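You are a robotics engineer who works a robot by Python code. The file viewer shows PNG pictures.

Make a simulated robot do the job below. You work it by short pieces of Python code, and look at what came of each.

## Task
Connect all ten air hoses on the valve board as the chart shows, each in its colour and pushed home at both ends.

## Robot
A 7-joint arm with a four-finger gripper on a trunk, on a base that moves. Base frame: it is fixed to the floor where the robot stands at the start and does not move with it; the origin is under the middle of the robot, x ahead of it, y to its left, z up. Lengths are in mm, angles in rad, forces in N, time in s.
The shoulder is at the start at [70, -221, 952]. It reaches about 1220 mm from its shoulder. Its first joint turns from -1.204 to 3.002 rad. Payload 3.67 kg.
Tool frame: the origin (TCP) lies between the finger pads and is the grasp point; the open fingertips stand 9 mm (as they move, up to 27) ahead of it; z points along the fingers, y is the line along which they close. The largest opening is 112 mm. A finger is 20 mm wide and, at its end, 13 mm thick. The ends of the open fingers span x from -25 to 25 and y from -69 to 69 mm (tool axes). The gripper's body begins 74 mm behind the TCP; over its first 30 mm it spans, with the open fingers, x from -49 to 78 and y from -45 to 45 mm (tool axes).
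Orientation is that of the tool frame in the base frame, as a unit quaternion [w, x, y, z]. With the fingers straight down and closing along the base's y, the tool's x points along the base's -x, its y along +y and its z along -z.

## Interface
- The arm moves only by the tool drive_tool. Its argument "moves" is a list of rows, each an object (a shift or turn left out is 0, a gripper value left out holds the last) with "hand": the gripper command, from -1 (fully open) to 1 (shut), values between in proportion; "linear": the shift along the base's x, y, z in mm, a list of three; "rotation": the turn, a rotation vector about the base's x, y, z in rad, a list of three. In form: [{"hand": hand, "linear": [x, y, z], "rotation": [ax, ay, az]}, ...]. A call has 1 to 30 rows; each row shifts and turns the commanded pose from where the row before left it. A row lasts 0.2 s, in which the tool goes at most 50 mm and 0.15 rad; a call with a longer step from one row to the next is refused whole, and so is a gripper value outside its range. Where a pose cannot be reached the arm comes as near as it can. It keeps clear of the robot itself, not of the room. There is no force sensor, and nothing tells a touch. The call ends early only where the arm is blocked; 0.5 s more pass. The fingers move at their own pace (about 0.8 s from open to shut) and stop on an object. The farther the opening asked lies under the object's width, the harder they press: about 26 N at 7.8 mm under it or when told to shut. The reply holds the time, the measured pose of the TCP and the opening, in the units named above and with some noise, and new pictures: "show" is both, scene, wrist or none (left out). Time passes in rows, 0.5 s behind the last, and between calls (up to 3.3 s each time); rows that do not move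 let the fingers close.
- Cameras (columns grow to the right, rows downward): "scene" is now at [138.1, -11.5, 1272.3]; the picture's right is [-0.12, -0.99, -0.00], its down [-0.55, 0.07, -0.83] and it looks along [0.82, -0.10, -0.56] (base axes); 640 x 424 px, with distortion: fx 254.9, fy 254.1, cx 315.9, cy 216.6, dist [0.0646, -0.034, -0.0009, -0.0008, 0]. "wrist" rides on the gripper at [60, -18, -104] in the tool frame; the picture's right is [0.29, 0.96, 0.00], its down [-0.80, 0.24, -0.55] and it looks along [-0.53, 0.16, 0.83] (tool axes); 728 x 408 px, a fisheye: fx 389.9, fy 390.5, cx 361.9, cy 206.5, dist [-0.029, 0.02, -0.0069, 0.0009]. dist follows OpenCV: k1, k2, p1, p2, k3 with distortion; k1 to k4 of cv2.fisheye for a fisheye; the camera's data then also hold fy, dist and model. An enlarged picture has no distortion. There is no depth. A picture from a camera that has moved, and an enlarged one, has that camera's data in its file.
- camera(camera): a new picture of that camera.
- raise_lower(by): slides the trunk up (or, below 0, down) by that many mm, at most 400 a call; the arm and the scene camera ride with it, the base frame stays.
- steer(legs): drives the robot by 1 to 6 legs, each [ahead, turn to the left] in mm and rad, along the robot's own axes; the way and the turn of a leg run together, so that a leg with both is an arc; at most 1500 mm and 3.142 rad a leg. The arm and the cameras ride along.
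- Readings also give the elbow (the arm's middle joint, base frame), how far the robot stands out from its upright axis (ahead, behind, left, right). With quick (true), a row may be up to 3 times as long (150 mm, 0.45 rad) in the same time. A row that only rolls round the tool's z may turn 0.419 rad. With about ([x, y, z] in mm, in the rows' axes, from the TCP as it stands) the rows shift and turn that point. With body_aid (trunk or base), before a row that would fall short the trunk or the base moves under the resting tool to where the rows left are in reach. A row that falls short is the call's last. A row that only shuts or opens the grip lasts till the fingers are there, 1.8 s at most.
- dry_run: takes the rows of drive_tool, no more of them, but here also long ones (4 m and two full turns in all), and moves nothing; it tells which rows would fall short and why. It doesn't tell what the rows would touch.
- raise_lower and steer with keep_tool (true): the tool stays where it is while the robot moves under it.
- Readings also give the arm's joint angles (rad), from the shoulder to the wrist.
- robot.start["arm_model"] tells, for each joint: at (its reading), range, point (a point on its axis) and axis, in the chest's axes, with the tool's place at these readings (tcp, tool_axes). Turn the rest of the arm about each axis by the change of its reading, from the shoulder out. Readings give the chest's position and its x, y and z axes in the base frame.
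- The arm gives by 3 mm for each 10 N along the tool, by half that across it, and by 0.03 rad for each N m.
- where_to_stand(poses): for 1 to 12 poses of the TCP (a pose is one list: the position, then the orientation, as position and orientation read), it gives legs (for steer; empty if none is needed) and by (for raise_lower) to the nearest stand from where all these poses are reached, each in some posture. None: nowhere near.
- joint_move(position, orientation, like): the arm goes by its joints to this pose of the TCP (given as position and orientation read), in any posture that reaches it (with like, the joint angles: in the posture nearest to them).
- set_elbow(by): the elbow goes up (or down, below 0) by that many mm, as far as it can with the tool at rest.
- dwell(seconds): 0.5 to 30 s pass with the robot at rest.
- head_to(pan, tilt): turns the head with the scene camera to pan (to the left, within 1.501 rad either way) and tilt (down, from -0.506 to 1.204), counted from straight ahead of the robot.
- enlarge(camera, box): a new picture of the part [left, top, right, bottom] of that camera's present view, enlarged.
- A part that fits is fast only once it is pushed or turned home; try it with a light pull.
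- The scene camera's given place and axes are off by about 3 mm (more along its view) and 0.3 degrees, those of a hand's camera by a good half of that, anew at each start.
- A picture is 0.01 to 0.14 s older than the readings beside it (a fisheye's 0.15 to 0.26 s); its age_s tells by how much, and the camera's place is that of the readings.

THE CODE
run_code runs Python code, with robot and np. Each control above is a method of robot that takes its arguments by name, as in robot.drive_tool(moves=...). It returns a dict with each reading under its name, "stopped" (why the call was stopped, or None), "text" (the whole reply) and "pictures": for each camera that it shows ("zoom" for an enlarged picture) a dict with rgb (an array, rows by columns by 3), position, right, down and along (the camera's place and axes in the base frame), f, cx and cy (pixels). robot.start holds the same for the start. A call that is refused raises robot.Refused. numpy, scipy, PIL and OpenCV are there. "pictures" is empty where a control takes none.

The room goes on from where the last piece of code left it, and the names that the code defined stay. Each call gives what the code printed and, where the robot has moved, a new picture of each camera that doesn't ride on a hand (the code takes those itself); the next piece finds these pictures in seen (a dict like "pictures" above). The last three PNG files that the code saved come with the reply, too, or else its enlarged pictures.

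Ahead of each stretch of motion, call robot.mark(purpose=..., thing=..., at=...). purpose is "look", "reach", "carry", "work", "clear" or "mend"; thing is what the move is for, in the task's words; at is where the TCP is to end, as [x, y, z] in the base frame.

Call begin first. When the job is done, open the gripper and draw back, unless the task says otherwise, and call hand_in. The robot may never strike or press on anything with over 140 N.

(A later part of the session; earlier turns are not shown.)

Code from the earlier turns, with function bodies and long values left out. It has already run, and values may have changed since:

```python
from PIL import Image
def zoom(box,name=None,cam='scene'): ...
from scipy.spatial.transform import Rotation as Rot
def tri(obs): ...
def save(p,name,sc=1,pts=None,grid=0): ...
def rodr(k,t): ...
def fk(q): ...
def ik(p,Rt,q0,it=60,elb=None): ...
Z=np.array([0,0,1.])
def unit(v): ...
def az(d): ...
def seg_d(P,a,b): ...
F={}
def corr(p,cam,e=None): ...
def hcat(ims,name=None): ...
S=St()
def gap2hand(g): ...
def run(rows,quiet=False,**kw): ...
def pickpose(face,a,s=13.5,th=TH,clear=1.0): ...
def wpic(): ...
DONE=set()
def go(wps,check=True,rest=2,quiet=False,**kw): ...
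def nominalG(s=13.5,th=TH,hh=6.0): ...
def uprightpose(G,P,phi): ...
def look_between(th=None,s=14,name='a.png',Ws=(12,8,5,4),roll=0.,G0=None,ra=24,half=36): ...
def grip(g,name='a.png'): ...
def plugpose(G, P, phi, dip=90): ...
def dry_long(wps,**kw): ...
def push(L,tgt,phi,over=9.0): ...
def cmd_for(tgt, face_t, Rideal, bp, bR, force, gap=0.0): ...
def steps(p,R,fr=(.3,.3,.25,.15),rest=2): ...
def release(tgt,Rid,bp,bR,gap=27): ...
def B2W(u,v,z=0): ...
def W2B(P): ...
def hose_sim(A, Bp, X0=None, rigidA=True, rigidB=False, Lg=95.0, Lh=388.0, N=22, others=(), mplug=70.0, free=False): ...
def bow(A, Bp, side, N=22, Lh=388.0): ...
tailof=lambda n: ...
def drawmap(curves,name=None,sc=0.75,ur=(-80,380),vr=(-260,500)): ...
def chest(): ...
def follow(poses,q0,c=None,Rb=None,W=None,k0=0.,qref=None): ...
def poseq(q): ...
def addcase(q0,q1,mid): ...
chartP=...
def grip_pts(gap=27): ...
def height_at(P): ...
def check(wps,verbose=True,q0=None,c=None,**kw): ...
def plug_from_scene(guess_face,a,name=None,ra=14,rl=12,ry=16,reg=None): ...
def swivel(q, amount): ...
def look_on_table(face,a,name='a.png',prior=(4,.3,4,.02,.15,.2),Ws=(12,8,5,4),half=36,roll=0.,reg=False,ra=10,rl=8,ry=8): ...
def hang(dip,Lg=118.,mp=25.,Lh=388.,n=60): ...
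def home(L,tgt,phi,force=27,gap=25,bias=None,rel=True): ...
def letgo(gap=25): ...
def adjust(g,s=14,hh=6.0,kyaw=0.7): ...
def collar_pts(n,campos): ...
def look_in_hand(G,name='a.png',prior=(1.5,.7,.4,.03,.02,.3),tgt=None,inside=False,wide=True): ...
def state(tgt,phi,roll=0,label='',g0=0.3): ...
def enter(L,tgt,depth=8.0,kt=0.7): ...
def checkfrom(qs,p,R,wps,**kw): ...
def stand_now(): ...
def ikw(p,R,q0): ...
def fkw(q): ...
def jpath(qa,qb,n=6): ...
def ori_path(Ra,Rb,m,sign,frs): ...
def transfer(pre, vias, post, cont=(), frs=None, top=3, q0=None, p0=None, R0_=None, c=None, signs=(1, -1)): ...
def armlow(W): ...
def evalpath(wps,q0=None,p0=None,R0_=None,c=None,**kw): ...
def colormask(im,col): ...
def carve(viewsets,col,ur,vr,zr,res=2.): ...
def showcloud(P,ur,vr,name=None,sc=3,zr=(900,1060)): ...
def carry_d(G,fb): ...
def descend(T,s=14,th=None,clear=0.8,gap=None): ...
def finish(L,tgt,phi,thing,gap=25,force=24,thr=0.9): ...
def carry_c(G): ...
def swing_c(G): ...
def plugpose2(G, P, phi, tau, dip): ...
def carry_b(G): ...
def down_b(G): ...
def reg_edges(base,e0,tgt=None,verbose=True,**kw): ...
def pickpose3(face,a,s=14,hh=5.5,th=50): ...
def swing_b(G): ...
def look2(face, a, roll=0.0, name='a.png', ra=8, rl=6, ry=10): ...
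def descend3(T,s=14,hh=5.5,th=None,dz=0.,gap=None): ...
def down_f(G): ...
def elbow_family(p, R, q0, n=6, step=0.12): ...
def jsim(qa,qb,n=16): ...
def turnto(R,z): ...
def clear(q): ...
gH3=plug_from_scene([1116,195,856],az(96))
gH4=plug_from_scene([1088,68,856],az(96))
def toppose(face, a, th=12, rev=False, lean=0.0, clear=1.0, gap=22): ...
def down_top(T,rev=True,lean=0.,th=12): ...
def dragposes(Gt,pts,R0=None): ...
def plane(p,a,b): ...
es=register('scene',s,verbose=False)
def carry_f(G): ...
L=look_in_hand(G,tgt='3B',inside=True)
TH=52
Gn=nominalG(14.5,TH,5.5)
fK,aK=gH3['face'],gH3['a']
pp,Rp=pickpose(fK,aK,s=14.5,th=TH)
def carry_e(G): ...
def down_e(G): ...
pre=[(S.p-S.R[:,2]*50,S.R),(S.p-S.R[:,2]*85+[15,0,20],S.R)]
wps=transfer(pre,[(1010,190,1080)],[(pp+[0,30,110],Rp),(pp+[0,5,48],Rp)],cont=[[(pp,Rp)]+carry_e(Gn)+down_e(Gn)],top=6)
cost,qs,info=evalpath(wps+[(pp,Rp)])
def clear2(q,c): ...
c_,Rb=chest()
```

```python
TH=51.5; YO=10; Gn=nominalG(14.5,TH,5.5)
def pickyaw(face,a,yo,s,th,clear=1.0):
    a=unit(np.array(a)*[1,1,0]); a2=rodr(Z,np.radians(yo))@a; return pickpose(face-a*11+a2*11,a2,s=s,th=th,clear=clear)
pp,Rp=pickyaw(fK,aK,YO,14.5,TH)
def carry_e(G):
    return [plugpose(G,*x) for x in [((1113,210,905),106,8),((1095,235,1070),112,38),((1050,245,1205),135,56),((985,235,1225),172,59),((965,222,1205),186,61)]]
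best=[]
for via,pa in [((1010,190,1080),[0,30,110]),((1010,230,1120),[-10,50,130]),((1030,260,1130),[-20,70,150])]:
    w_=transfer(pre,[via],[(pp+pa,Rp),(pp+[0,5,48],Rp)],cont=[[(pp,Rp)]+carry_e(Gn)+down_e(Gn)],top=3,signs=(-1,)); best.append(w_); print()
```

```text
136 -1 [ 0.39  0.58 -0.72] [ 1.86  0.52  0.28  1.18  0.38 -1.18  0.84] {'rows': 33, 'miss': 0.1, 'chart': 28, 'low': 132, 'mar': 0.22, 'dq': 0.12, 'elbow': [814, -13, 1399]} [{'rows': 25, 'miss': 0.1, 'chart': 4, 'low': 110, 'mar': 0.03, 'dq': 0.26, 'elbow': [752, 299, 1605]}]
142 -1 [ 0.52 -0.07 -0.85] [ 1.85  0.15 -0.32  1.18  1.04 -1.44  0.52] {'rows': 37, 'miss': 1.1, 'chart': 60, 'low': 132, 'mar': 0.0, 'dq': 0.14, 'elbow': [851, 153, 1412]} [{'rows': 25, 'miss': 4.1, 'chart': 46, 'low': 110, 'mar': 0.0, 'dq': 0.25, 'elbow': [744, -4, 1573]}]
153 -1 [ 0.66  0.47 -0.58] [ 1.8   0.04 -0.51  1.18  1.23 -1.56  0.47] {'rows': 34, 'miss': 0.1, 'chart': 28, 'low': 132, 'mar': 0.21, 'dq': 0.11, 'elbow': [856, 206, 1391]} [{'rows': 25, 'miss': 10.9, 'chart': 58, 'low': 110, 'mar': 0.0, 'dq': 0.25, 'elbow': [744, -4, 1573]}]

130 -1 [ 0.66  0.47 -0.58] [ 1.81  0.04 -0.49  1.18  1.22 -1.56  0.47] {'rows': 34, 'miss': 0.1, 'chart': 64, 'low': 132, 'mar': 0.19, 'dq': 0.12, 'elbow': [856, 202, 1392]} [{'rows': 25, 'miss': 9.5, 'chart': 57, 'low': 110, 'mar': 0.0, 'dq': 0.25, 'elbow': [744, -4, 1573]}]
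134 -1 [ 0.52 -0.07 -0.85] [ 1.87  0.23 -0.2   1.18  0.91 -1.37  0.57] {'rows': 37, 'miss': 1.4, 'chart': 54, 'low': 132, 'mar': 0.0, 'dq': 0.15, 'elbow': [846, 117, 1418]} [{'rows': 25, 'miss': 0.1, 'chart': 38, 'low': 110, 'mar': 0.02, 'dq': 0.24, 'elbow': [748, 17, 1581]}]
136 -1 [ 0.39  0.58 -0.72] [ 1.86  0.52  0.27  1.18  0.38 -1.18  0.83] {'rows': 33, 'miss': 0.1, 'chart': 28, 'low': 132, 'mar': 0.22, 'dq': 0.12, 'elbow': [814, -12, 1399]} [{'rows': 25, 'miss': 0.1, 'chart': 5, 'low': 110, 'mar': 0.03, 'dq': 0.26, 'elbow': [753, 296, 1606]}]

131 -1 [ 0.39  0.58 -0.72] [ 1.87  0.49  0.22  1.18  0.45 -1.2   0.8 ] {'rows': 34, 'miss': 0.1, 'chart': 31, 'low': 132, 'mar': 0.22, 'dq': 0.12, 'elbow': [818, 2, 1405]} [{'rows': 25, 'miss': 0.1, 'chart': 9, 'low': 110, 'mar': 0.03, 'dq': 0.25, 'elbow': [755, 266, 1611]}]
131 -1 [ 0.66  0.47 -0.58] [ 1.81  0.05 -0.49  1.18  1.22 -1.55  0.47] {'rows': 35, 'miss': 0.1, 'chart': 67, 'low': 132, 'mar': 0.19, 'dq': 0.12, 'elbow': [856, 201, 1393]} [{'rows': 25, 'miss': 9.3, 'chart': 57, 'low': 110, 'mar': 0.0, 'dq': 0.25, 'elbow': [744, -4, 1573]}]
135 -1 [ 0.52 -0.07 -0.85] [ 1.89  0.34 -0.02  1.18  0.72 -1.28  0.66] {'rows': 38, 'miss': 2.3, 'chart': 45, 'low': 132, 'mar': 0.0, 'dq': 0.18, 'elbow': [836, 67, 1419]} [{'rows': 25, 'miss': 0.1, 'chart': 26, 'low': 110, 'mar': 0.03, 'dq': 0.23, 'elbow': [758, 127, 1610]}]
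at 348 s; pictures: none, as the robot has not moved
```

```python
wps=best[1]; print(dry_long(wps+[(pp,Rp)]+carry_e(Gn)+down_e(Gn)))
cost,qs,info=evalpath(wps+[(pp,Rp)]+carry_e(Gn)+down_e(Gn)); print(info); print(qs[32::2].round(2))
```

```text
(63, 3, 'every row is in reach')
{'rows': 57, 'miss': 9.8, 'chart': 57, 'low': 114, 'mar': 0.0, 'dq': 0.25, 'elbow': [744, -5, 1572]}
[[ 1.82  0.04 -0.49  1.2   1.22 -1.55  0.47]
 [ 1.81  0.01 -0.52  1.21  1.22 -1.48  0.46]
 [ 1.98 -0.18 -0.61  1.4   1.17 -1.36  0.46]
 [ 2.12 -0.37 -0.69  1.53  1.1  -1.27  0.48]
 [ 2.33 -0.4  -0.57  1.63  0.87 -1.12  0.43]
 [ 2.53 -0.4  -0.41  1.74  0.65 -0.97  0.34]
 [ 2.63 -0.37 -0.34  1.84  0.59 -0.88  0.08]
 [ 2.72 -0.3  -0.26  1.93  0.52 -0.79 -0.18]
 [ 2.76 -0.19 -0.2   2.04  0.45 -0.63 -0.43]
 [ 2.67 -0.03 -0.11  2.15  0.49 -0.24 -0.57]
 [ 2.56  0.25  0.02  2.29  0.4   0.25 -0.67]
 [ 2.39  0.46  0.09  2.45  0.18  0.69 -0.67]
 [ 2.27  0.48  0.15  2.47  0.12  0.85 -0.65]]
at 348 s; pictures: scene
```

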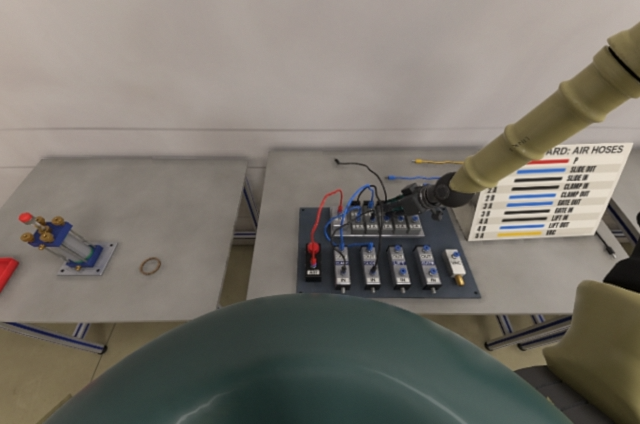

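```python
robot.mark(purpose='reach',thing='blue hose for 3A - GATE OUT',at=pp.tolist())
ww=list(wps); ww[3]=(ww[3][0],ww[3][1],gap2hand(30))
go(ww[:-1],v=46,w=0.148,acc=16,rest=0)
cost,qs,info=evalpath([wps[-1],(pp,Rp)]); print(info,qs[-1].round(2),clear(qs[-1]))
if info['chart']>30:
    go([wps[-1]],v=36,acc=12); T=look_on_table(fK,aK,ra=6,rl=6,ry=6)
```

```text
t 355.2 pos [1107.7, 231.3, 1020.6] err [-1.48 -0.49  3.65] [-1.1   1.27 -0.58] gap 30.3 q [ 1.96 -0.03 -0.48  1.32  1.21 -1.56  0.5 ] elbow [835.5, 239.4, 1472.2] chest z 1301.8
{'rows': 6, 'miss': 0.1, 'chart': 53, 'low': 100, 'mar': 0.38, 'dq': 0.06, 'elbow': [862, 190, 1354]} [ 1.73  0.07 -0.47  1.12  1.22 -1.53  0.46] (53, [862, 190, 1354])
t 356.8 pos [1116.4, 186.3, 935.1] err [-2.78 -0.49  0.15] [ 3.38  1.23 -2.53] gap 30.3 q [ 1.81  0.05 -0.48  1.19  1.21 -1.55  0.47] elbow [858.6, 203.3, 1399.6] chest z 1304.9
fit n 159 inl 149 x [0.37 0.05 0.02] [ 0.07 -1.96  2.69] {} sd [0.09 0.27 0.04] [0.53 0.16]
face [1116.33  201.75  856.28] az 95.9 dip -0.2 tool-cmd [-2.12  0.93  0.63] [0.04 0.1  3.25]
at 357 s; pictures: scene, a.png
```

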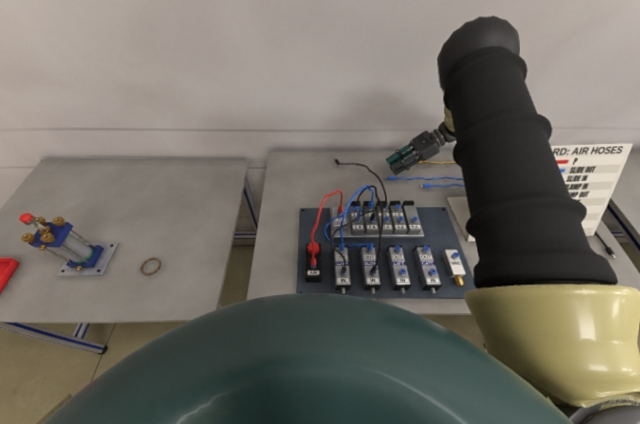

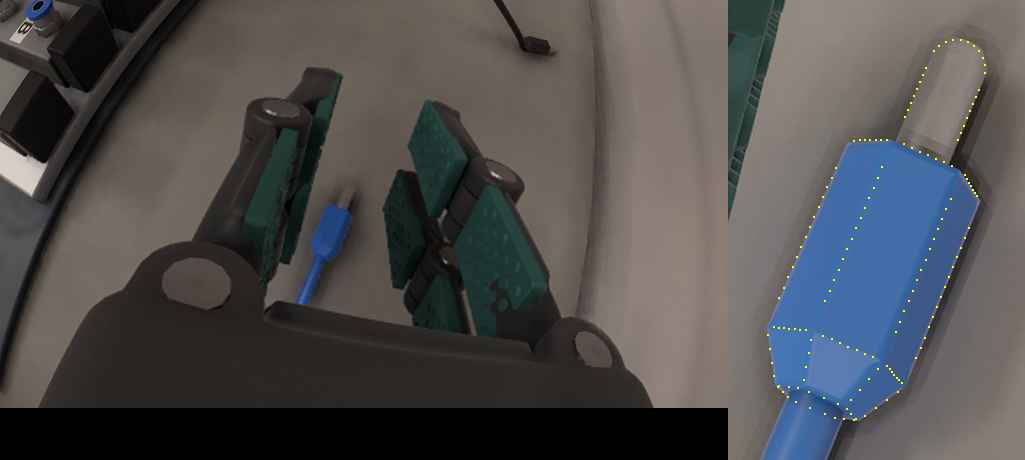

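```python
g_=T['g']; pp,Rp=pickyaw(g_['face'],g_['a'],4,14.0,TH,clear=0.6); e=T['tp']-S.p; eR=T['tR']@S.R.T
wp=[(pp-e,eR.T@Rp)]; info=evalpath(wp)[2]; print(info); assert info['chart']>30
go(wp,v=20,acc=7); g=look_between(s=14,ra=6)
```

```text
{'rows': 3, 'miss': 0.1, 'chart': 44, 'low': 99, 'mar': 0.46, 'dq': 0.04, 'elbow': [861, 188, 1366]}
t 358.3 pos [1120.3, 182.5, 888.2] err [-0.74  0.91  2.28] [ 1.24 -0.49  4.28] gap 30.3 q [ 1.76  0.08 -0.46  1.19  1.28 -1.47  0.48] elbow [862.0, 188.8, 1366.2] chest z 1301.0
fit n 149 inl 132 x [-0.17 -0.58 -0.07] [0.12 0.12 0.72] {} sd [0.2  0.48 0.06] [0.6  0.17]
s 13.8  axis over C1 5.1  y -1.1  th 51.4  yaw 4.1  C2 under face 17.4  C1 z 852.0
at 358 s; pictures: scene, a.png
```

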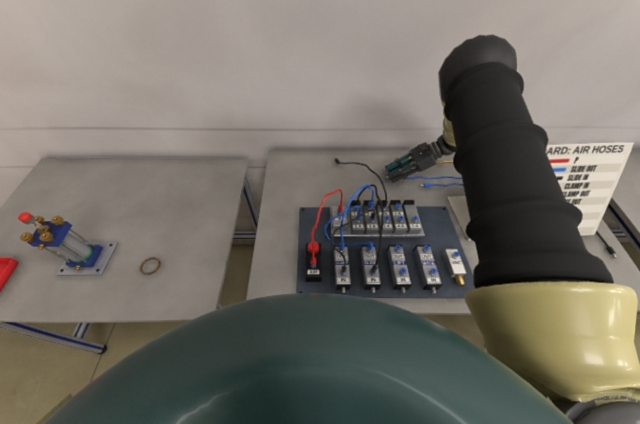

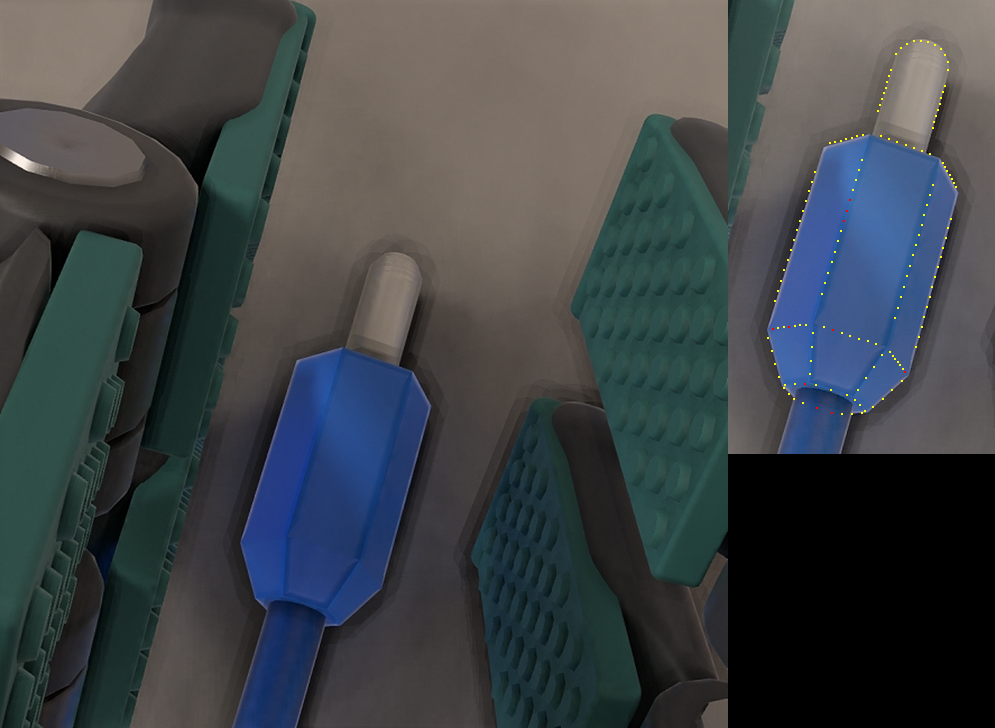

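```python
G=grip(g); print(np.degrees(G['a'][1]),np.degrees(G['roll']))
wc=carry_e(G); print(dry_long(wc+down_e(G)), evalpath(wc)[2])
```

```text
t 359.1 pos [1120.7, 182.2, 887.8] err [-0.34  0.61  1.88] [ 1.24 -0.49  4.28] gap 15.2 q [ 1.76  0.08 -0.46  1.19  1.28 -1.47  0.48] elbow [860.8, 188.7, 1365.7] chest z 1301.0
fit n 94 inl 82 x [ 0.02 -0.05 -0.23] [-0.07  0.84  0.24] {} sd [0.2  0.49 0.09] [0.6  0.21]
s 13.3 hh 5.1 y 0.6 th 51.5 C2 under 17.8
2.8396273135951025 0.9621406757739367
(27, 1, 'every row is in reach') {'rows': 17, 'miss': 10.0, 'chart': 55, 'low': 117, 'mar': 0.0, 'dq': 0.13, 'elbow': [550, 304, 1766]}
at 359 s; pictures: scene, a.png
```

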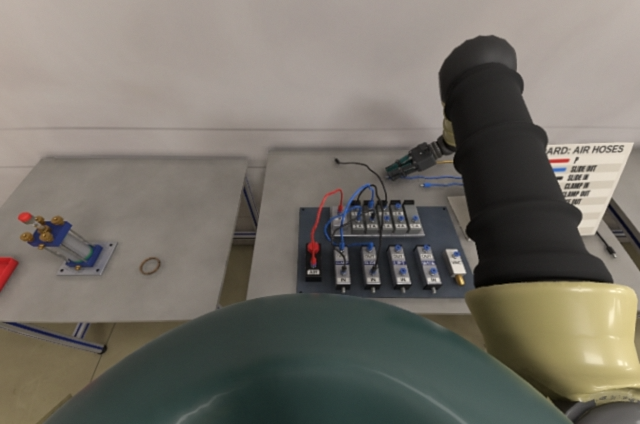

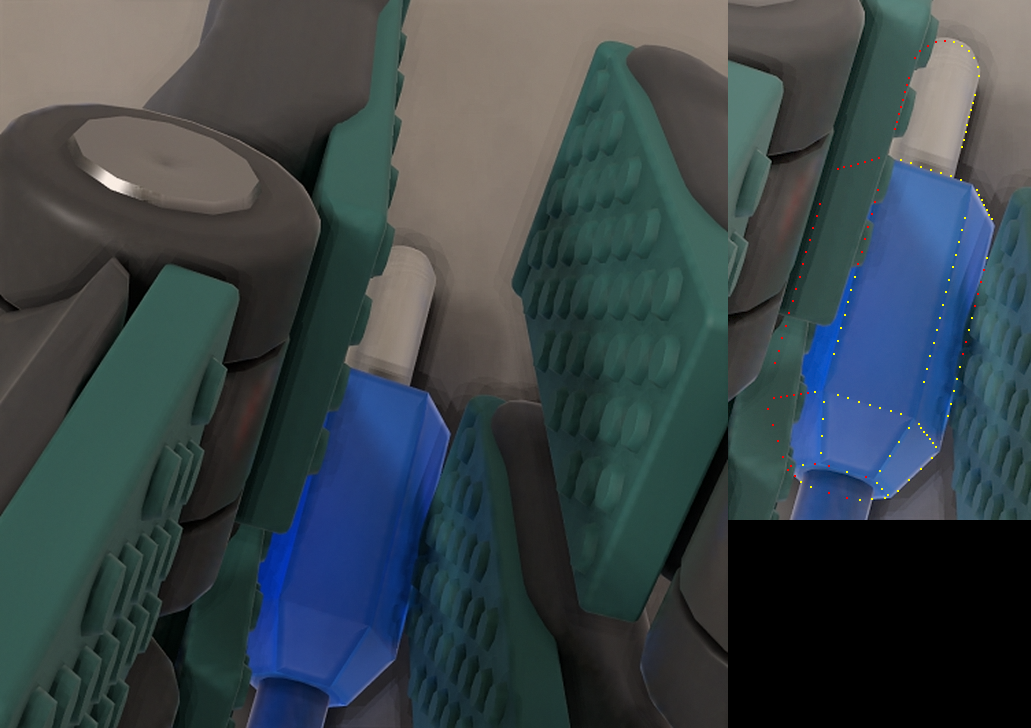

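```python
robot.mark(purpose='carry',thing='blue hose plug to 3A',at=plugpose(G,F['3A'],186.5)[0].tolist())
wc=[plugpose(G,*x) for x in [((1114,210,905),98,8),((1095,235,1070),108,38),((1050,245,1205),135,56),((985,235,1225),172,59),((965,222,1205),186,61)]]
go(wc,v=42,w=0.11,acc=12,rest=3)
z=zoom([280,60,520,280],'z.png'); w=wpic(); save(w,'w.png')
```

```text
t 364.4 pos [944.6, 221.1, 1240.2] err [-2.27  0.72  3.7 ] [ 2.52 -1.54  0.45] gap 15.2 q [ 2.8   0.   -0.05  2.04 -0.03 -0.59 -0.05] elbow [549.2, 210.4, 1779.4] chest z 1302.7
at 366 s; pictures: scene, z.png, w.png
```

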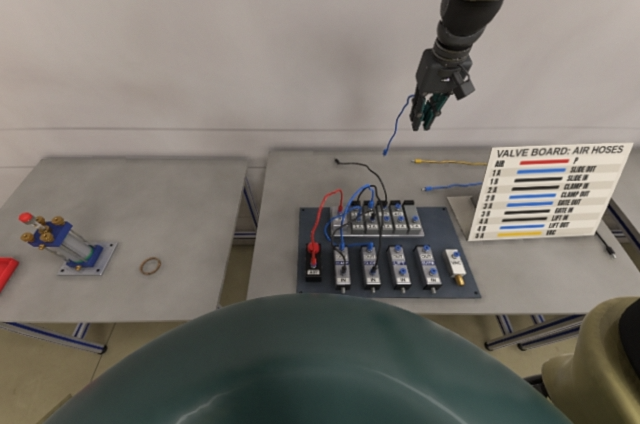

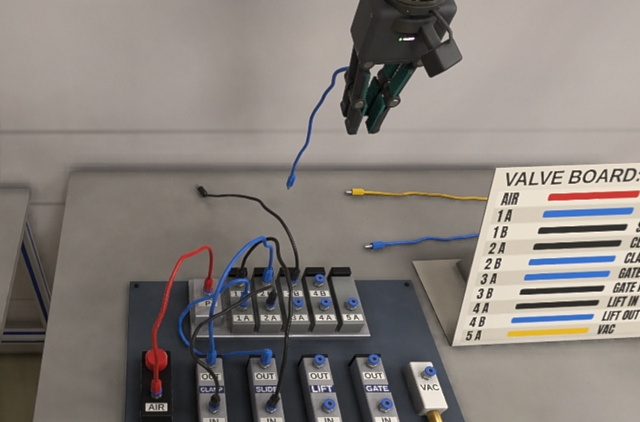

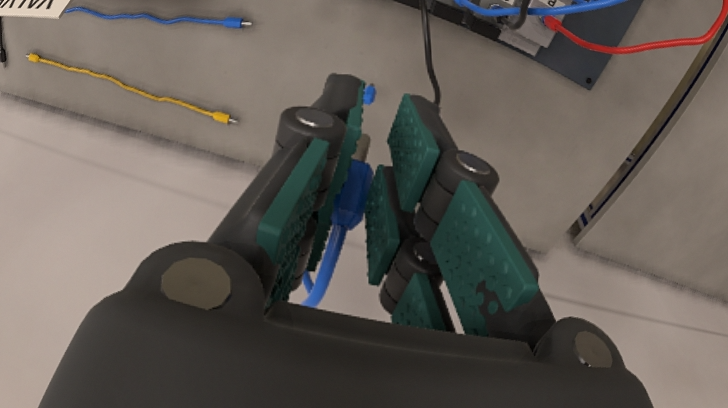

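```python
print(tri([(corr(z,'s',es),[291,182]),(corr(w,'w'),[369,94])]))
wc=[plugpose(G,*x) for x in [((975,218,1130),186.5,68),((965,210,1050),186.5,78),((905,208,990),186.5,87),(F['3A']+[3,-12,40],186.5,90),(F['3A']+[0,0,24],186.5,90)]]
print(evalpath(wc)[2]); go(wc,v=32,w=0.10,acc=10)
L=look_in_hand(G,tgt='3A',prior=(1.5,1.2,.5,.05,.05,.3)); z=zoom([280,110,480,280],'z.png')
```

```text
(array([1024.94,  250.93, 1027.96]), [15.91, 15.91])
{'rows': 9, 'miss': 0.1, 'chart': 204, 'low': 137, 'mar': 0.03, 'dq': 0.24, 'elbow': [760, 237, 1613]}
t 373.2 pos [838.4, 231.5, 965.4] err [ 0.05 -0.42  2.8 ] [1.36 3.78 5.43] gap 15.2 q [ 2.29 -0.   -0.01  2.48  0.02  0.86 -0.05] elbow [756.1, 237.5, 1617.2] chest z 1302.7
edges ['SLIDE OUT 17/32', '1A 27/31', '1B 10/14', '2A 22/25', '2B 0/0', '3A 32/37', '3B 0/0', '4A 41/52', '4B 25/46', '5A 39/52', 'P 23/32'] e [ 0.22  0.2   1.34  1.5  -1.04  3.58]
fit n 83 inl 72 x [ 0.27 -0.43 -0.13] [ 1.85 -0.65  0.79] {} sd [0.22 0.55 0.1 ] [0.6  0.23]
holes 3 tool-cmd [-1.36  0.96  3.11] [1.71 4.59 5.15] | tilt [-2.02 -0.76] th 49.6
tip - hole [-1.77  0.76 14.51] face above collar 26.7
at 375 s; pictures: scene, a.png, z.png
```

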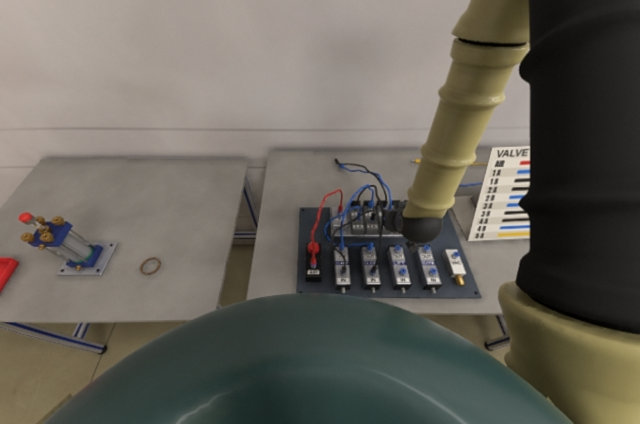

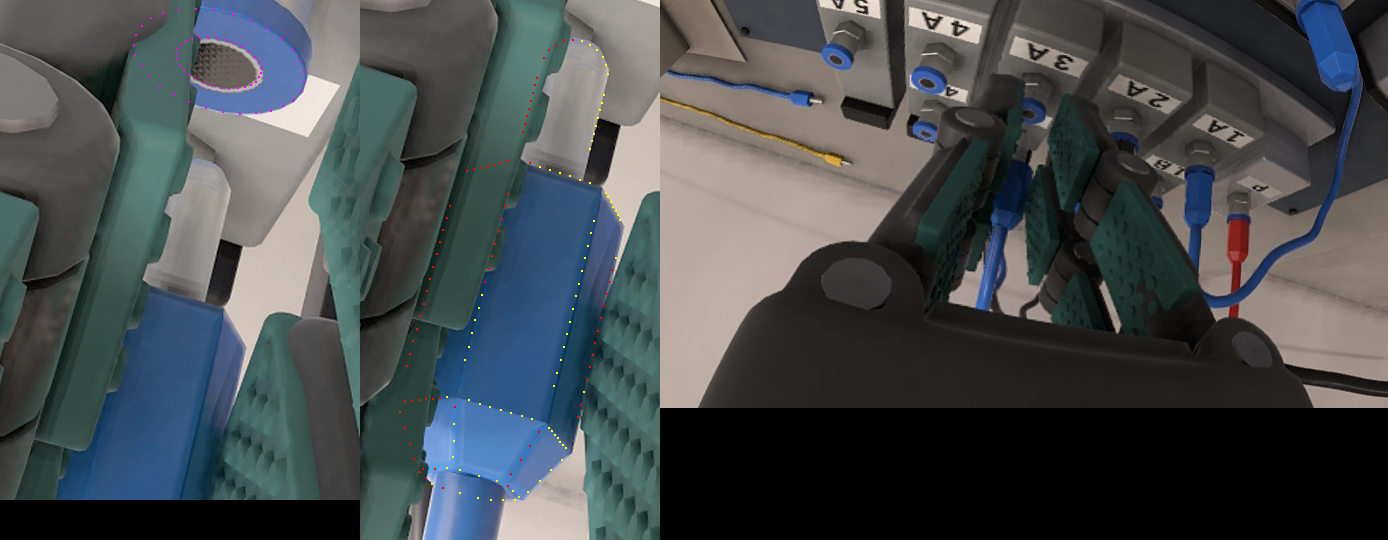

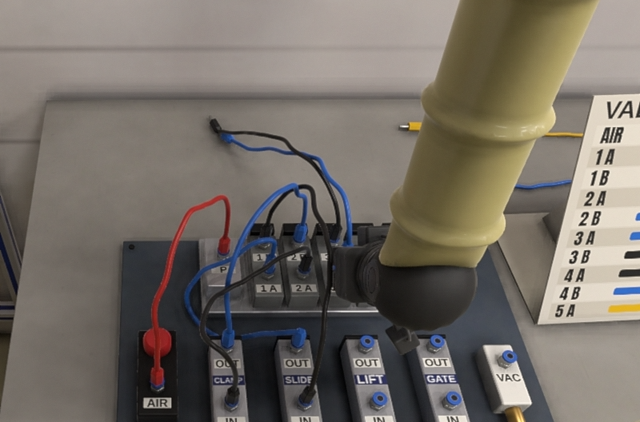

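```python
z=zoom([328,150,398,200],'z.png'); z2=zoom([328,152,356,172],'z2.png')
```

```text
at 375 s; pictures: z.png, z2.png
```

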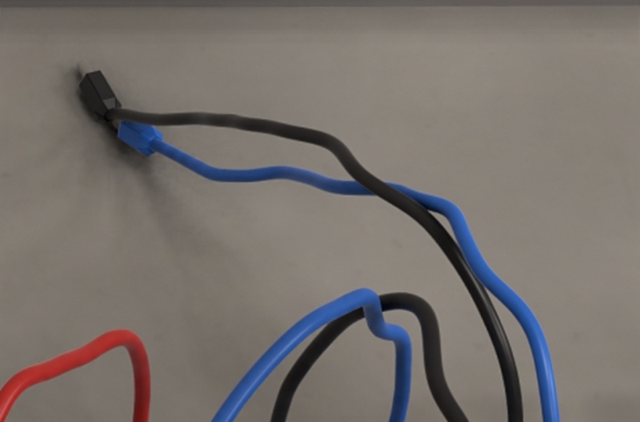

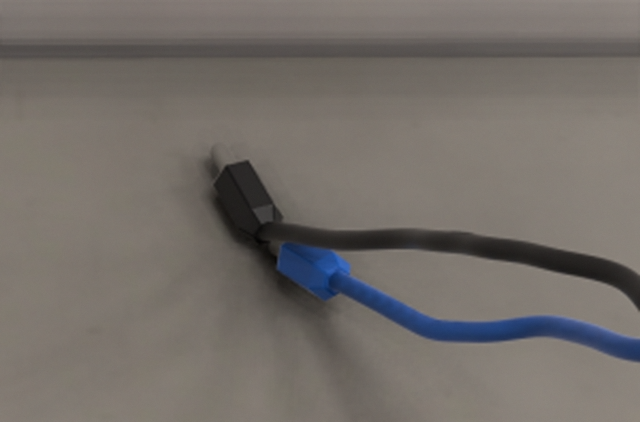

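```python
G=dict(L['g']); robot.mark(purpose='work',thing='blue hose plug into 3A',at=(S.p+[1.8,-.8,-26.7]).tolist())
enter(L,'3A',kt=0.45); L=look_in_hand(G,tgt='3A',inside=True)
```

```text
t 376.2 pos [838.1, 231.7, 947.7] err [-1.52  0.73  4.32] [-2.29 -1.03  8.41] gap 15.2 q [ 2.24  0.   -0.01  2.47  0.02  0.93 -0.05] elbow [772.6, 234.3, 1593.4] chest z 1302.8
edges ['SLIDE OUT 17/30', '1A 30/32', '2B 0/0', '3A 25/29', '3B 3/3', '4A 37/54', '4B 21/54', '5A 21/56', 'P 26/30'] e [-1.21  0.65  1.91  1.71 -0.04  1.6 ]
fit n 80 inl 61 x [ 0.03 -0.21 -0.01] [-0.43 -0.08 -0.  ] {} sd [0.18 0.47 0.09] [0.66 0.25]
holes 3 tool-cmd [-1.7   0.95  5.57] [-0.7   1.47  7.32] | tilt [-0.49 -0.59] th 50.0
tip - hole [ 0.13 -0.01 -1.69] face above collar 10.51
at 376 s; pictures: scene, a.png
```

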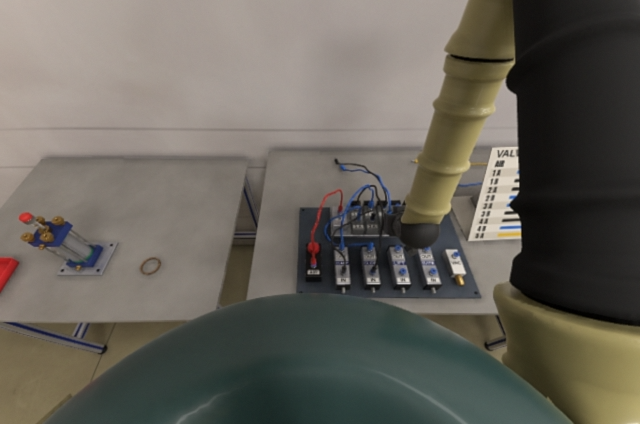

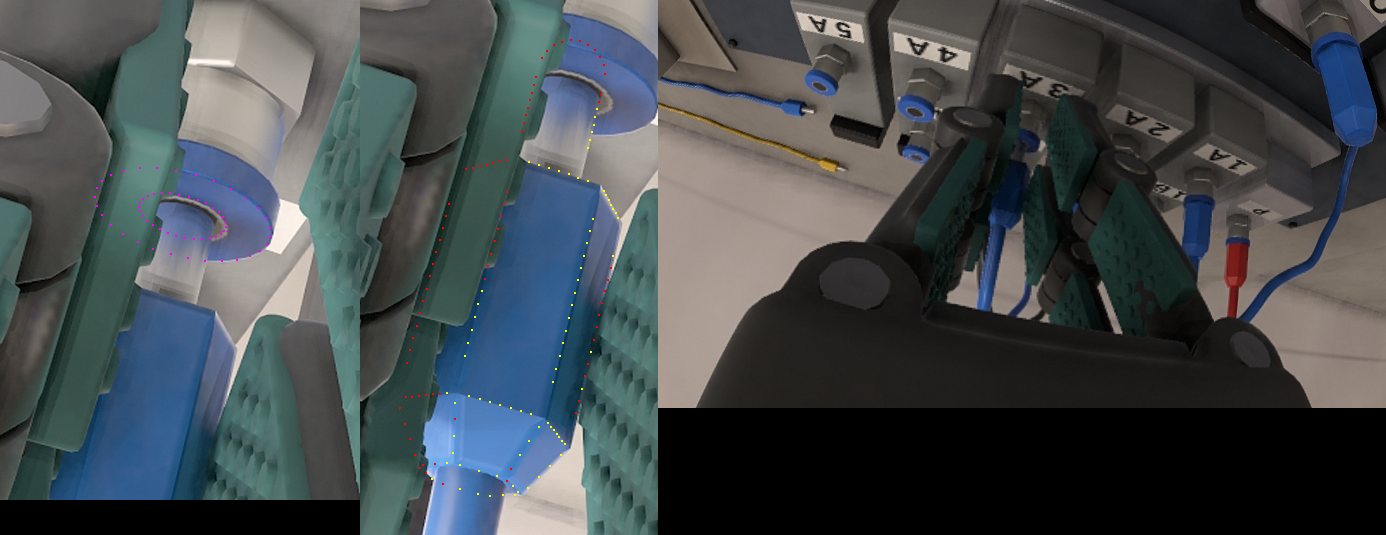

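```python
finish(L,'3A',186.5,'blue hose plug in 3A',gap=23,thr=0.6); z=zoom([328,150,398,200],'z.png')
```

```text
t 377.7 pos [837.6, 232.2, 938.2] err [-3.56  1.13 10.01] [  0.96 -15.44   4.53] gap 15.2 q [ 2.21  0.   -0.01  2.45  0.02  0.92 -0.05] elbow [778.7, 238.2, 1582.5] chest z 1301.4
push gap 0.87 inl 63 tool-cmd [-2.55  1.06 10.67] rot [  7.14 -16.46   6.08] face in tool [-12.26   0.24  33.36]
NOT HOME
at 378 s; pictures: scene, a.png, z.png
```

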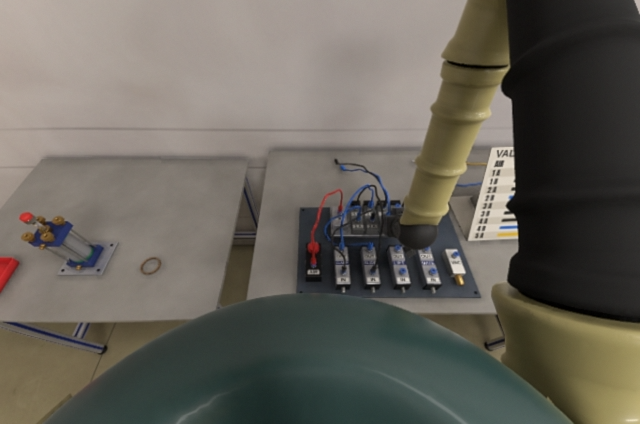

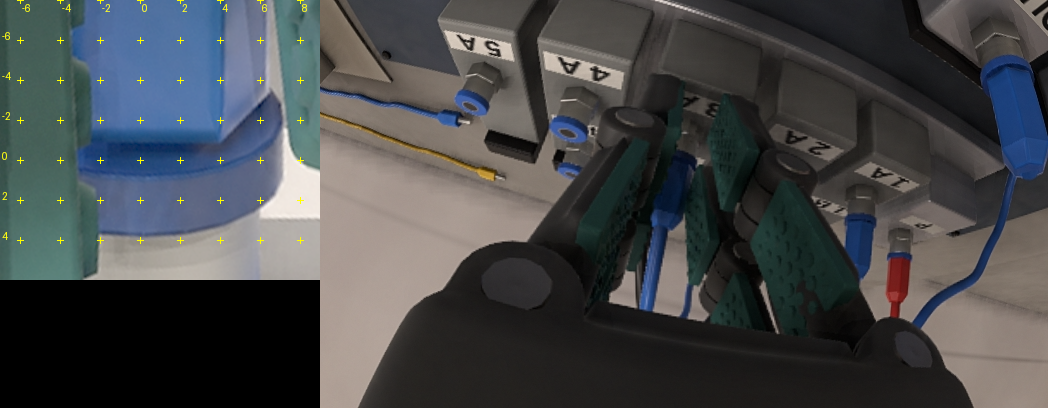

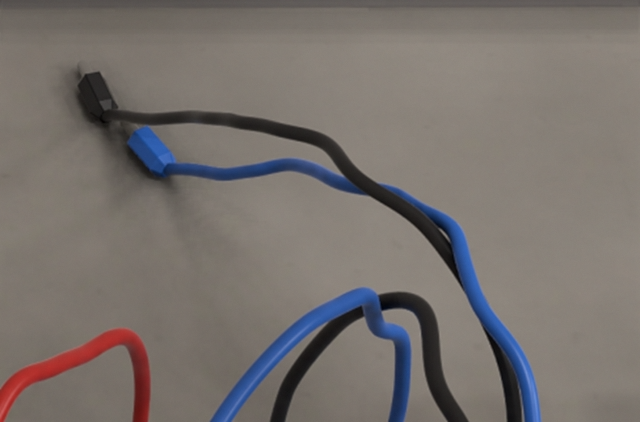

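```python
robot.mark(purpose='mend',thing='blue hose plug in 3A, not quite home',at=(S.p+[0,0,8]).tolist())
tgt,Rid,bp,bR,phi,roll=S.ins; p,R=cmd_for(tgt,S.face_t,Rid,bp,bR,2,gap=0.9)
run(steps(p,R,fr=(.6,.4),rest=0)+[{'hand':gap2hand(21)}])
Gnew=nominalG(15,54,5.5); Gnew['a']=unit(Gnew['a']); pn,Rn=uprightpose(Gnew,F['3A']+[0,0,0.9],186.5)
e=np.array([-1.3,0.9,3.0]); go([(pn-e,bR.T@Rn)],v=10,w=0.05,acc=6,rest=1)
g=look_between(th=54,s=15,ra=5)
```

```text
t 378.6 pos [838.0, 231.0, 937.3] err [-2.49 -0.13  3.51] [ 0.8   5.31 -1.11] gap 21.1 q [ 2.21  0.   -0.01  2.46  0.02  0.93 -0.05] elbow [778.7, 238.2, 1582.5] chest z 1301.3
t 379.6 pos [840.0, 231.1, 941.8] err [-0.39  0.28  2.04] [-3.22  1.99  4.64] gap 21.1 q [ 2.25  0.04 -0.01  2.45 -0.02  0.83 -0.04] elbow [767.9, 211.8, 1600.6] chest z 1301.7
fit n 131 inl 105 x [ 0.75 -0.49 -0.41] [ 2.45 -1.15 -0.38] {} sd [0.31 0.64 0.1 ] [0.59 0.2 ]
s 16.0  axis over C1 5.0  y -0.7  th 51.6  yaw -1.2  C2 under face 15.1  C1 z 936.3
at 380 s; pictures: scene, a.png
```

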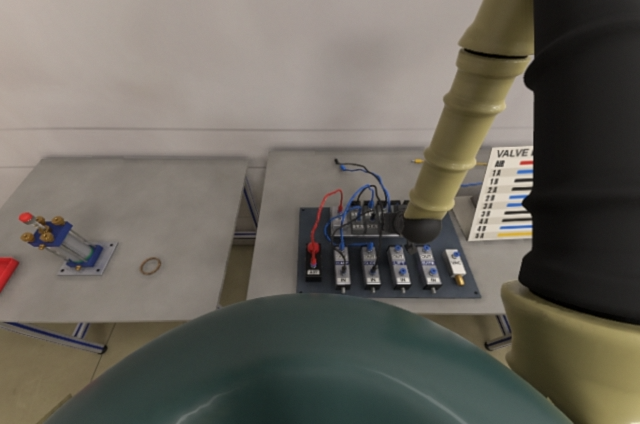

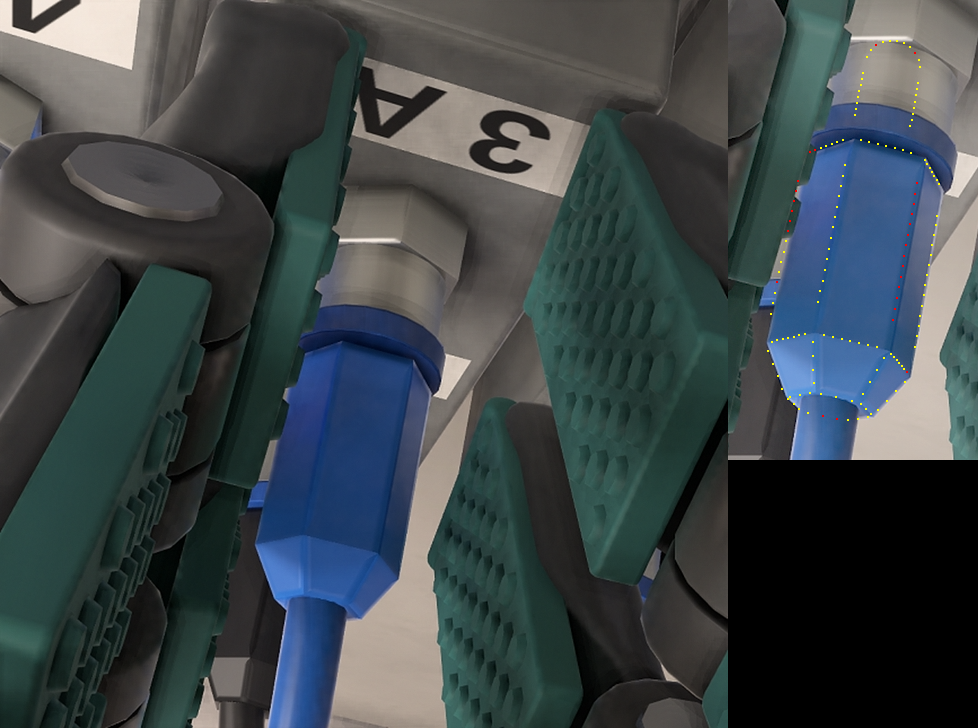

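```python
run([{'hand':1.0},{'hand':1.0}]); G=dict(face=g['face']*[1,0,1],a=unit(g['a']*[1,0,1]),roll=g['roll']); DONE.add('3A'); L=look_in_hand(G,tgt='3A',inside=True); DONE.discard('3A')
```

```text
t 380.4 pos [840.3, 231.7, 941.1] err [-0.09  0.88  1.34] [-3.22  1.99  4.64] gap 15.0 q [ 2.25  0.04 -0.01  2.45 -0.02  0.83 -0.04] elbow [767.9, 211.8, 1600.6] chest z 1301.4
edges ['SLIDE OUT 17/32', '1A 31/32', '3A 15/16', '3B 1/2', '4A 46/56', '4B 23/40', '5A 34/54', 'P 25/28'] e [ 0.53 -0.62  1.1   0.22 -0.23  1.21]
fit n 81 inl 67 x [ 0.36 -0.07 -0.11] [-0.21  0.16  3.94] {} sd [0.2  0.46 0.1 ] [0.62 0.28]
holes 2 tool-cmd [-1.37  0.82  3.51] [-1.57  1.8   4.53] | tilt [-2.05 -0.12] th 51.8
tip - hole [ -0.46  -0.29 -11.79] face above collar 0.41
at 380 s; pictures: scene, a.png
```

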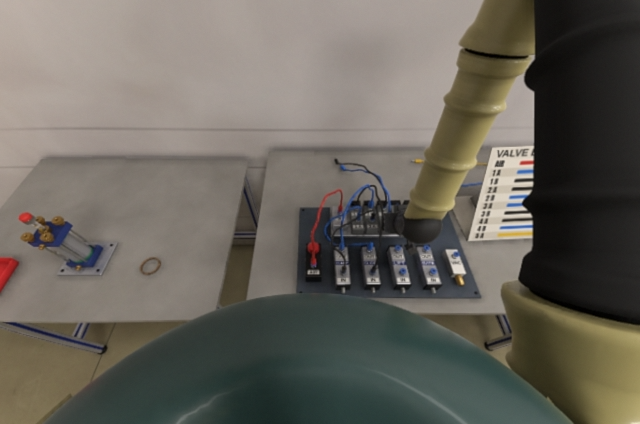

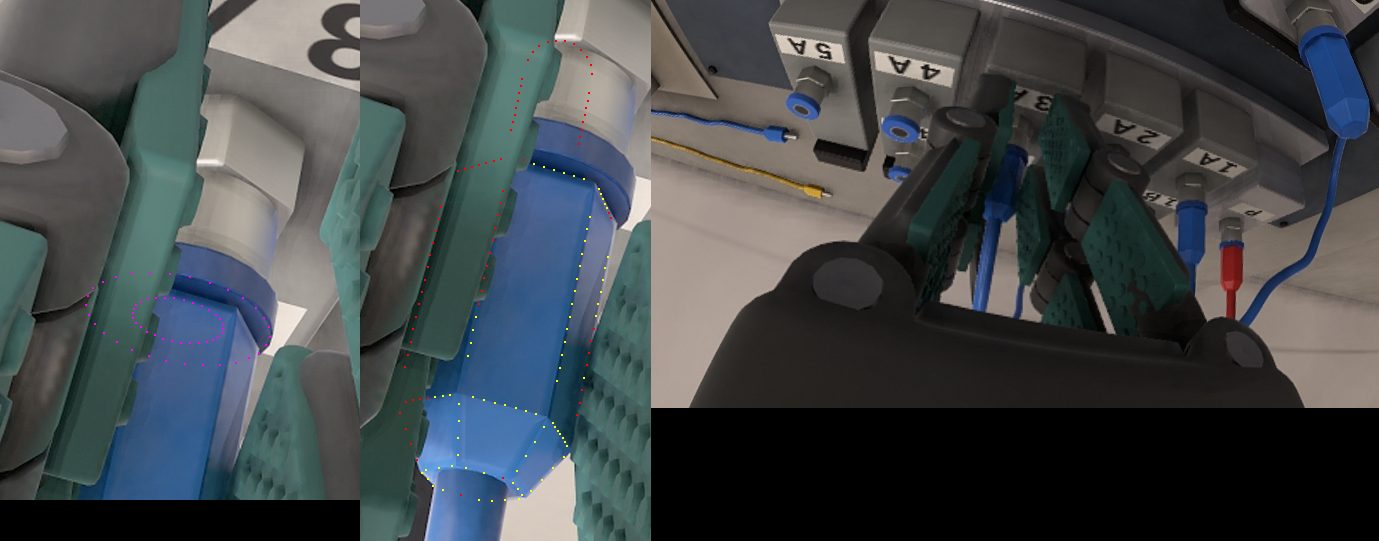

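```python
tgt='3A'; S.face_t=L['g']['face'].copy(); bp=L['tp']-S.p; bR=L['tR']@S.R.T; k=np.cross(L['ab'],-Z)*0.6; Rid=Rot.from_rotvec(k).as_matrix()@L['tR']
S.ins=(tgt,Rid,bp,bR,186.5,L['g']['roll']); p1,R1_=cmd_for(tgt,S.face_t,Rid,bp,bR,25)
run(steps(p1,R1_,fr=(.4,.35,.25),rest=2)); i1=state(tgt,186.5,L['g']['roll'],'push')
if S.gap<0.6:
    robot.mark(purpose='clear',thing='blue hose plug in 3A',at=(S.p+[0,0,60]).tolist()); i2=letgo(23); hcat([i1,i2,Image.fromarray(S.w['rgb'])],'a.png')
else: hcat([i1,Image.fromarray(S.w['rgb'])],'a.png')
```

```text
t 381.5 pos [839.3, 231.2, 941.5] err [-2.43 -0.04  8.92] [  0.48 -20.47   0.84] gap 15.0 q [ 2.24  0.04 -0.01  2.45 -0.01  0.87 -0.04] elbow [775.3, 215.5, 1593.5] chest z 1302.0
push gap 0.27 inl 63 tool-cmd [-3.1   0.72  9.71] rot [ -0.59 -21.28   1.26] face in tool [-11.02  -0.16  36.31]
t 382.6 pos [839.2, 231.7, 939.7] err [-1.18  0.52  2.17] [-5.64  3.18 -0.49] gap 22.4 q [ 2.23  0.04 -0.01  2.45 -0.01  0.87 -0.04] elbow [773.0, 213.7, 1592.6] chest z 1301.7
released gap 0.24 inl 109 tool-cmd [-1.28  0.73  2.48] rot [-3.9   2.28 -0.07] face in tool [-12.07   0.16  34.12]
at 383 s; pictures: scene, a.png
```

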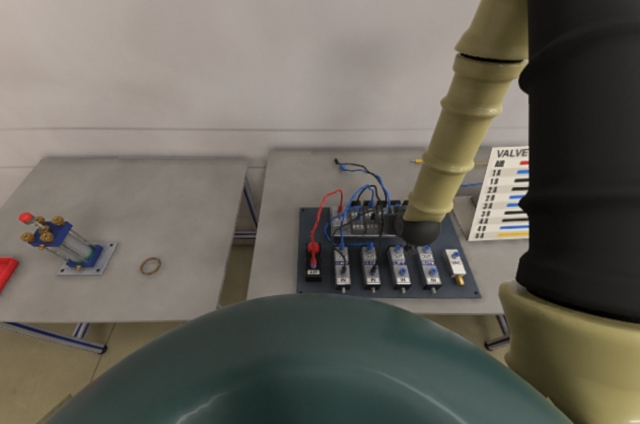

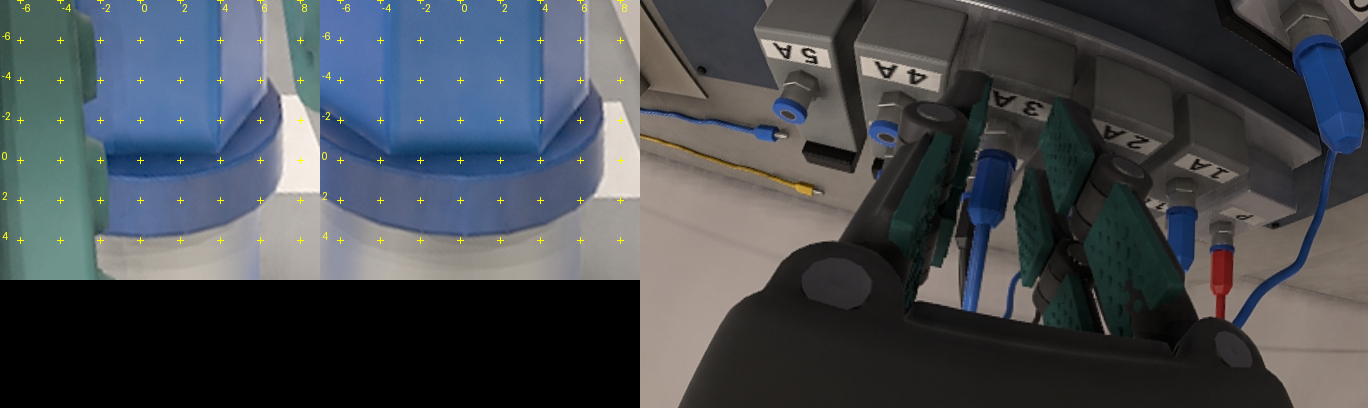

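```python
gH4=plug_from_scene([1088,68,856],az(97)) if False else gH4
fK,aK=gH4['face'],gH4['a']; TH1=16; TH=60; Gn=nominalG(14,TH,5.5)
pp,Rp=toppose(fK,aK,th=TH1,rev=False); f2=B2W(440,75,856.2); a2=az(106)
pd,Rd=toppose(f2,a2,th=TH1,rev=False); p2,R2=pickpose(f2,a2,s=14,th=TH)
def carry_h(G):
    return [plugpose(G,*x) for x in [(f2+[0,3,50],106,8),((1115,235,1070),112,38),((1060,230,1205),135,56),((1005,200,1225),166,59),((990,180,1205),178,61)]]
def down_h(G):
    return [plugpose(G,*x) for x in [((1000,172,1130),178,68),((995,170,1050),179,78),((950,178,990),180,87),(F['4B']+[3,-6,40],181,90),(F['4B']+[0,0,24],181,90)]]
task=[(pp,Rp),(pd,Rd),(p2,R2)]+carry_h(Gn)+down_h(Gn)
Rv=rodr(az(186.5+90),-np.radians(12))@S.R
pre=[(S.p+[-3,0,45],S.R),(S.p+[2,-10,95],Rv)]
wps=transfer(pre,[(940,140,1090)],[(pp+[-10,15,110],Rp),(pp+[0,0,48],Rp)],cont=[task],top=6)
cost,qs,info=evalpath(wps+task[:3]); print(qs[::3].round(2),qs[-1].round(2),clear(qs[-1]))
for q_ in elbow_family(p2,R2,[1.7,0,-.55,1.1,1.2,-1.6,.5],6,0.2): print(q_.round(2),clear(q_))
```

```text
105 1 [ 0.36 -0.13 -0.92] [ 2.07  0.19 -0.3   1.47  0.62 -0.81  0.72] {'rows': 18, 'miss': 0.1, 'chart': 38, 'low': 131, 'mar': 0.02, 'dq': 0.29, 'elbow': [816, 133, 1515]} [{'rows': 32, 'miss': 0.1, 'chart': 24, 'low': 82, 'mar': 0.18, 'dq': 0.23, 'elbow': [741, 184, 1640]}]
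105 1 [ 0.02 -0.14 -0.99] [ 2.07  0.18 -0.3   1.47  0.63 -0.81  0.71] {'rows': 18, 'miss': 0.1, 'chart': 38, 'low': 131, 'mar': 0.02, 'dq': 0.29, 'elbow': [816, 136, 1515]} [{'rows': 32, 'miss': 0.1, 'chart': 25, 'low': 82, 'mar': 0.18, 'dq': 0.23, 'elbow': [741, 180, 1640]}]
107 1 [-0.15  0.16 -0.97] [ 2.08  0.23 -0.25  1.47  0.53 -0.78  0.77] {'rows': 18, 'miss': 0.1, 'chart': 38, 'low': 131, 'mar': 0.02, 'dq': 0.3, 'elbow': [812, 113, 1518]} [{'rows': 32, 'miss': 0.1, 'chart': 22, 'low': 82, 'mar': 0.18, 'dq': 0.23, 'elbow': [741, 211, 1640]}]
108 1 None [ 2.09  0.24 -0.24  1.47  0.51 -0.77  0.79] {'rows': 17, 'miss': 0.1, 'chart': 37, 'low': 132, 'mar': 0.02, 'dq': 0.3, 'elbow': [810, 108, 1519]} [{'rows': 32, 'miss': 0.1, 'chart': 20, 'low': 82, 'mar': 0.18, 'dq': 0.23, 'elbow': [740, 219, 1639]}]
109 1 [-0.52  0.14 -0.84] [ 2.08  0.21 -0.27  1.47  0.57 -0.79  0.75] {'rows': 21, 'miss': 0.1, 'chart': 38, 'low': 131, 'mar': 0.02, 'dq': 0.3, 'elbow': [813, 122, 1517]} [{'rows': 32, 'miss': 0.1, 'chart': 24, 'low': 82, 'mar': 0.18, 'dq': 0.23, 'elbow': [741, 199, 1640]}]
117 1 [ 0.49  0.15 -0.86] [ 2.09  0.25 -0.22  1.47  0.48 -0.77  0.81] {'rows': 19, 'miss': 0.1, 'chart': 31, 'low': 131, 'mar': 0.02, 'dq': 0.28, 'elbow': [809, 101, 1519]} [{'rows': 32, 'miss': 0.1, 'chart': 18, 'low': 82, 'mar': 0.18, 'dq': 0.24, 'elbow': [740, 228, 1639]}]
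[[ 2.27  0.05 -0.01  2.47 -0.02  0.85 -0.04]
 [ 2.55  0.03 -0.05  2.43  0.03  0.33 -0.  ]
 [ 2.58 -0.04 -0.14  2.29  0.27  0.14  0.18]
 [ 2.49  0.   -0.22  2.08  0.45 -0.11  0.35]
 [ 2.33  0.08 -0.28  1.81  0.57 -0.47  0.54]
 [ 2.14  0.16 -0.31  1.52  0.61 -0.83  0.74]
 [ 1.99  0.15 -0.25  1.42  0.64 -0.77  0.73]
 [ 1.94  0.06 -0.17  1.32  0.65 -0.84  0.79]
 [ 1.83  0.26 -0.02  1.15  0.7  -1.14  0.7 ]
 [ 1.71  0.36  0.09  0.98  0.76 -1.4   0.68]] [ 1.71  0.36  0.09  0.98  0.76 -1.4   0.68] (21, [849, 65, 1332])
[ 1.66  0.09 -0.45  0.98  1.31 -1.66  0.53] (67, [865, 186, 1313])
[ 1.69  0.18 -0.25  0.98  1.11 -1.55  0.57] (51, [862, 142, 1328])
[ 1.71  0.28 -0.05  0.98  0.91 -1.46  0.63] (34, [855, 97, 1334])
[ 1.7   0.38  0.15  0.98  0.7  -1.38  0.7 ] (16, [846, 53, 1330])
[ 1.68  0.48  0.35  0.98  0.5  -1.32  0.79] (-2, [834, 14, 1317])
[ 1.63  0.56  0.55  0.98  0.3  -1.28  0.89] (-20, [820, -20, 1298])
at 383 s; pictures: none, as the robot has not moved
```

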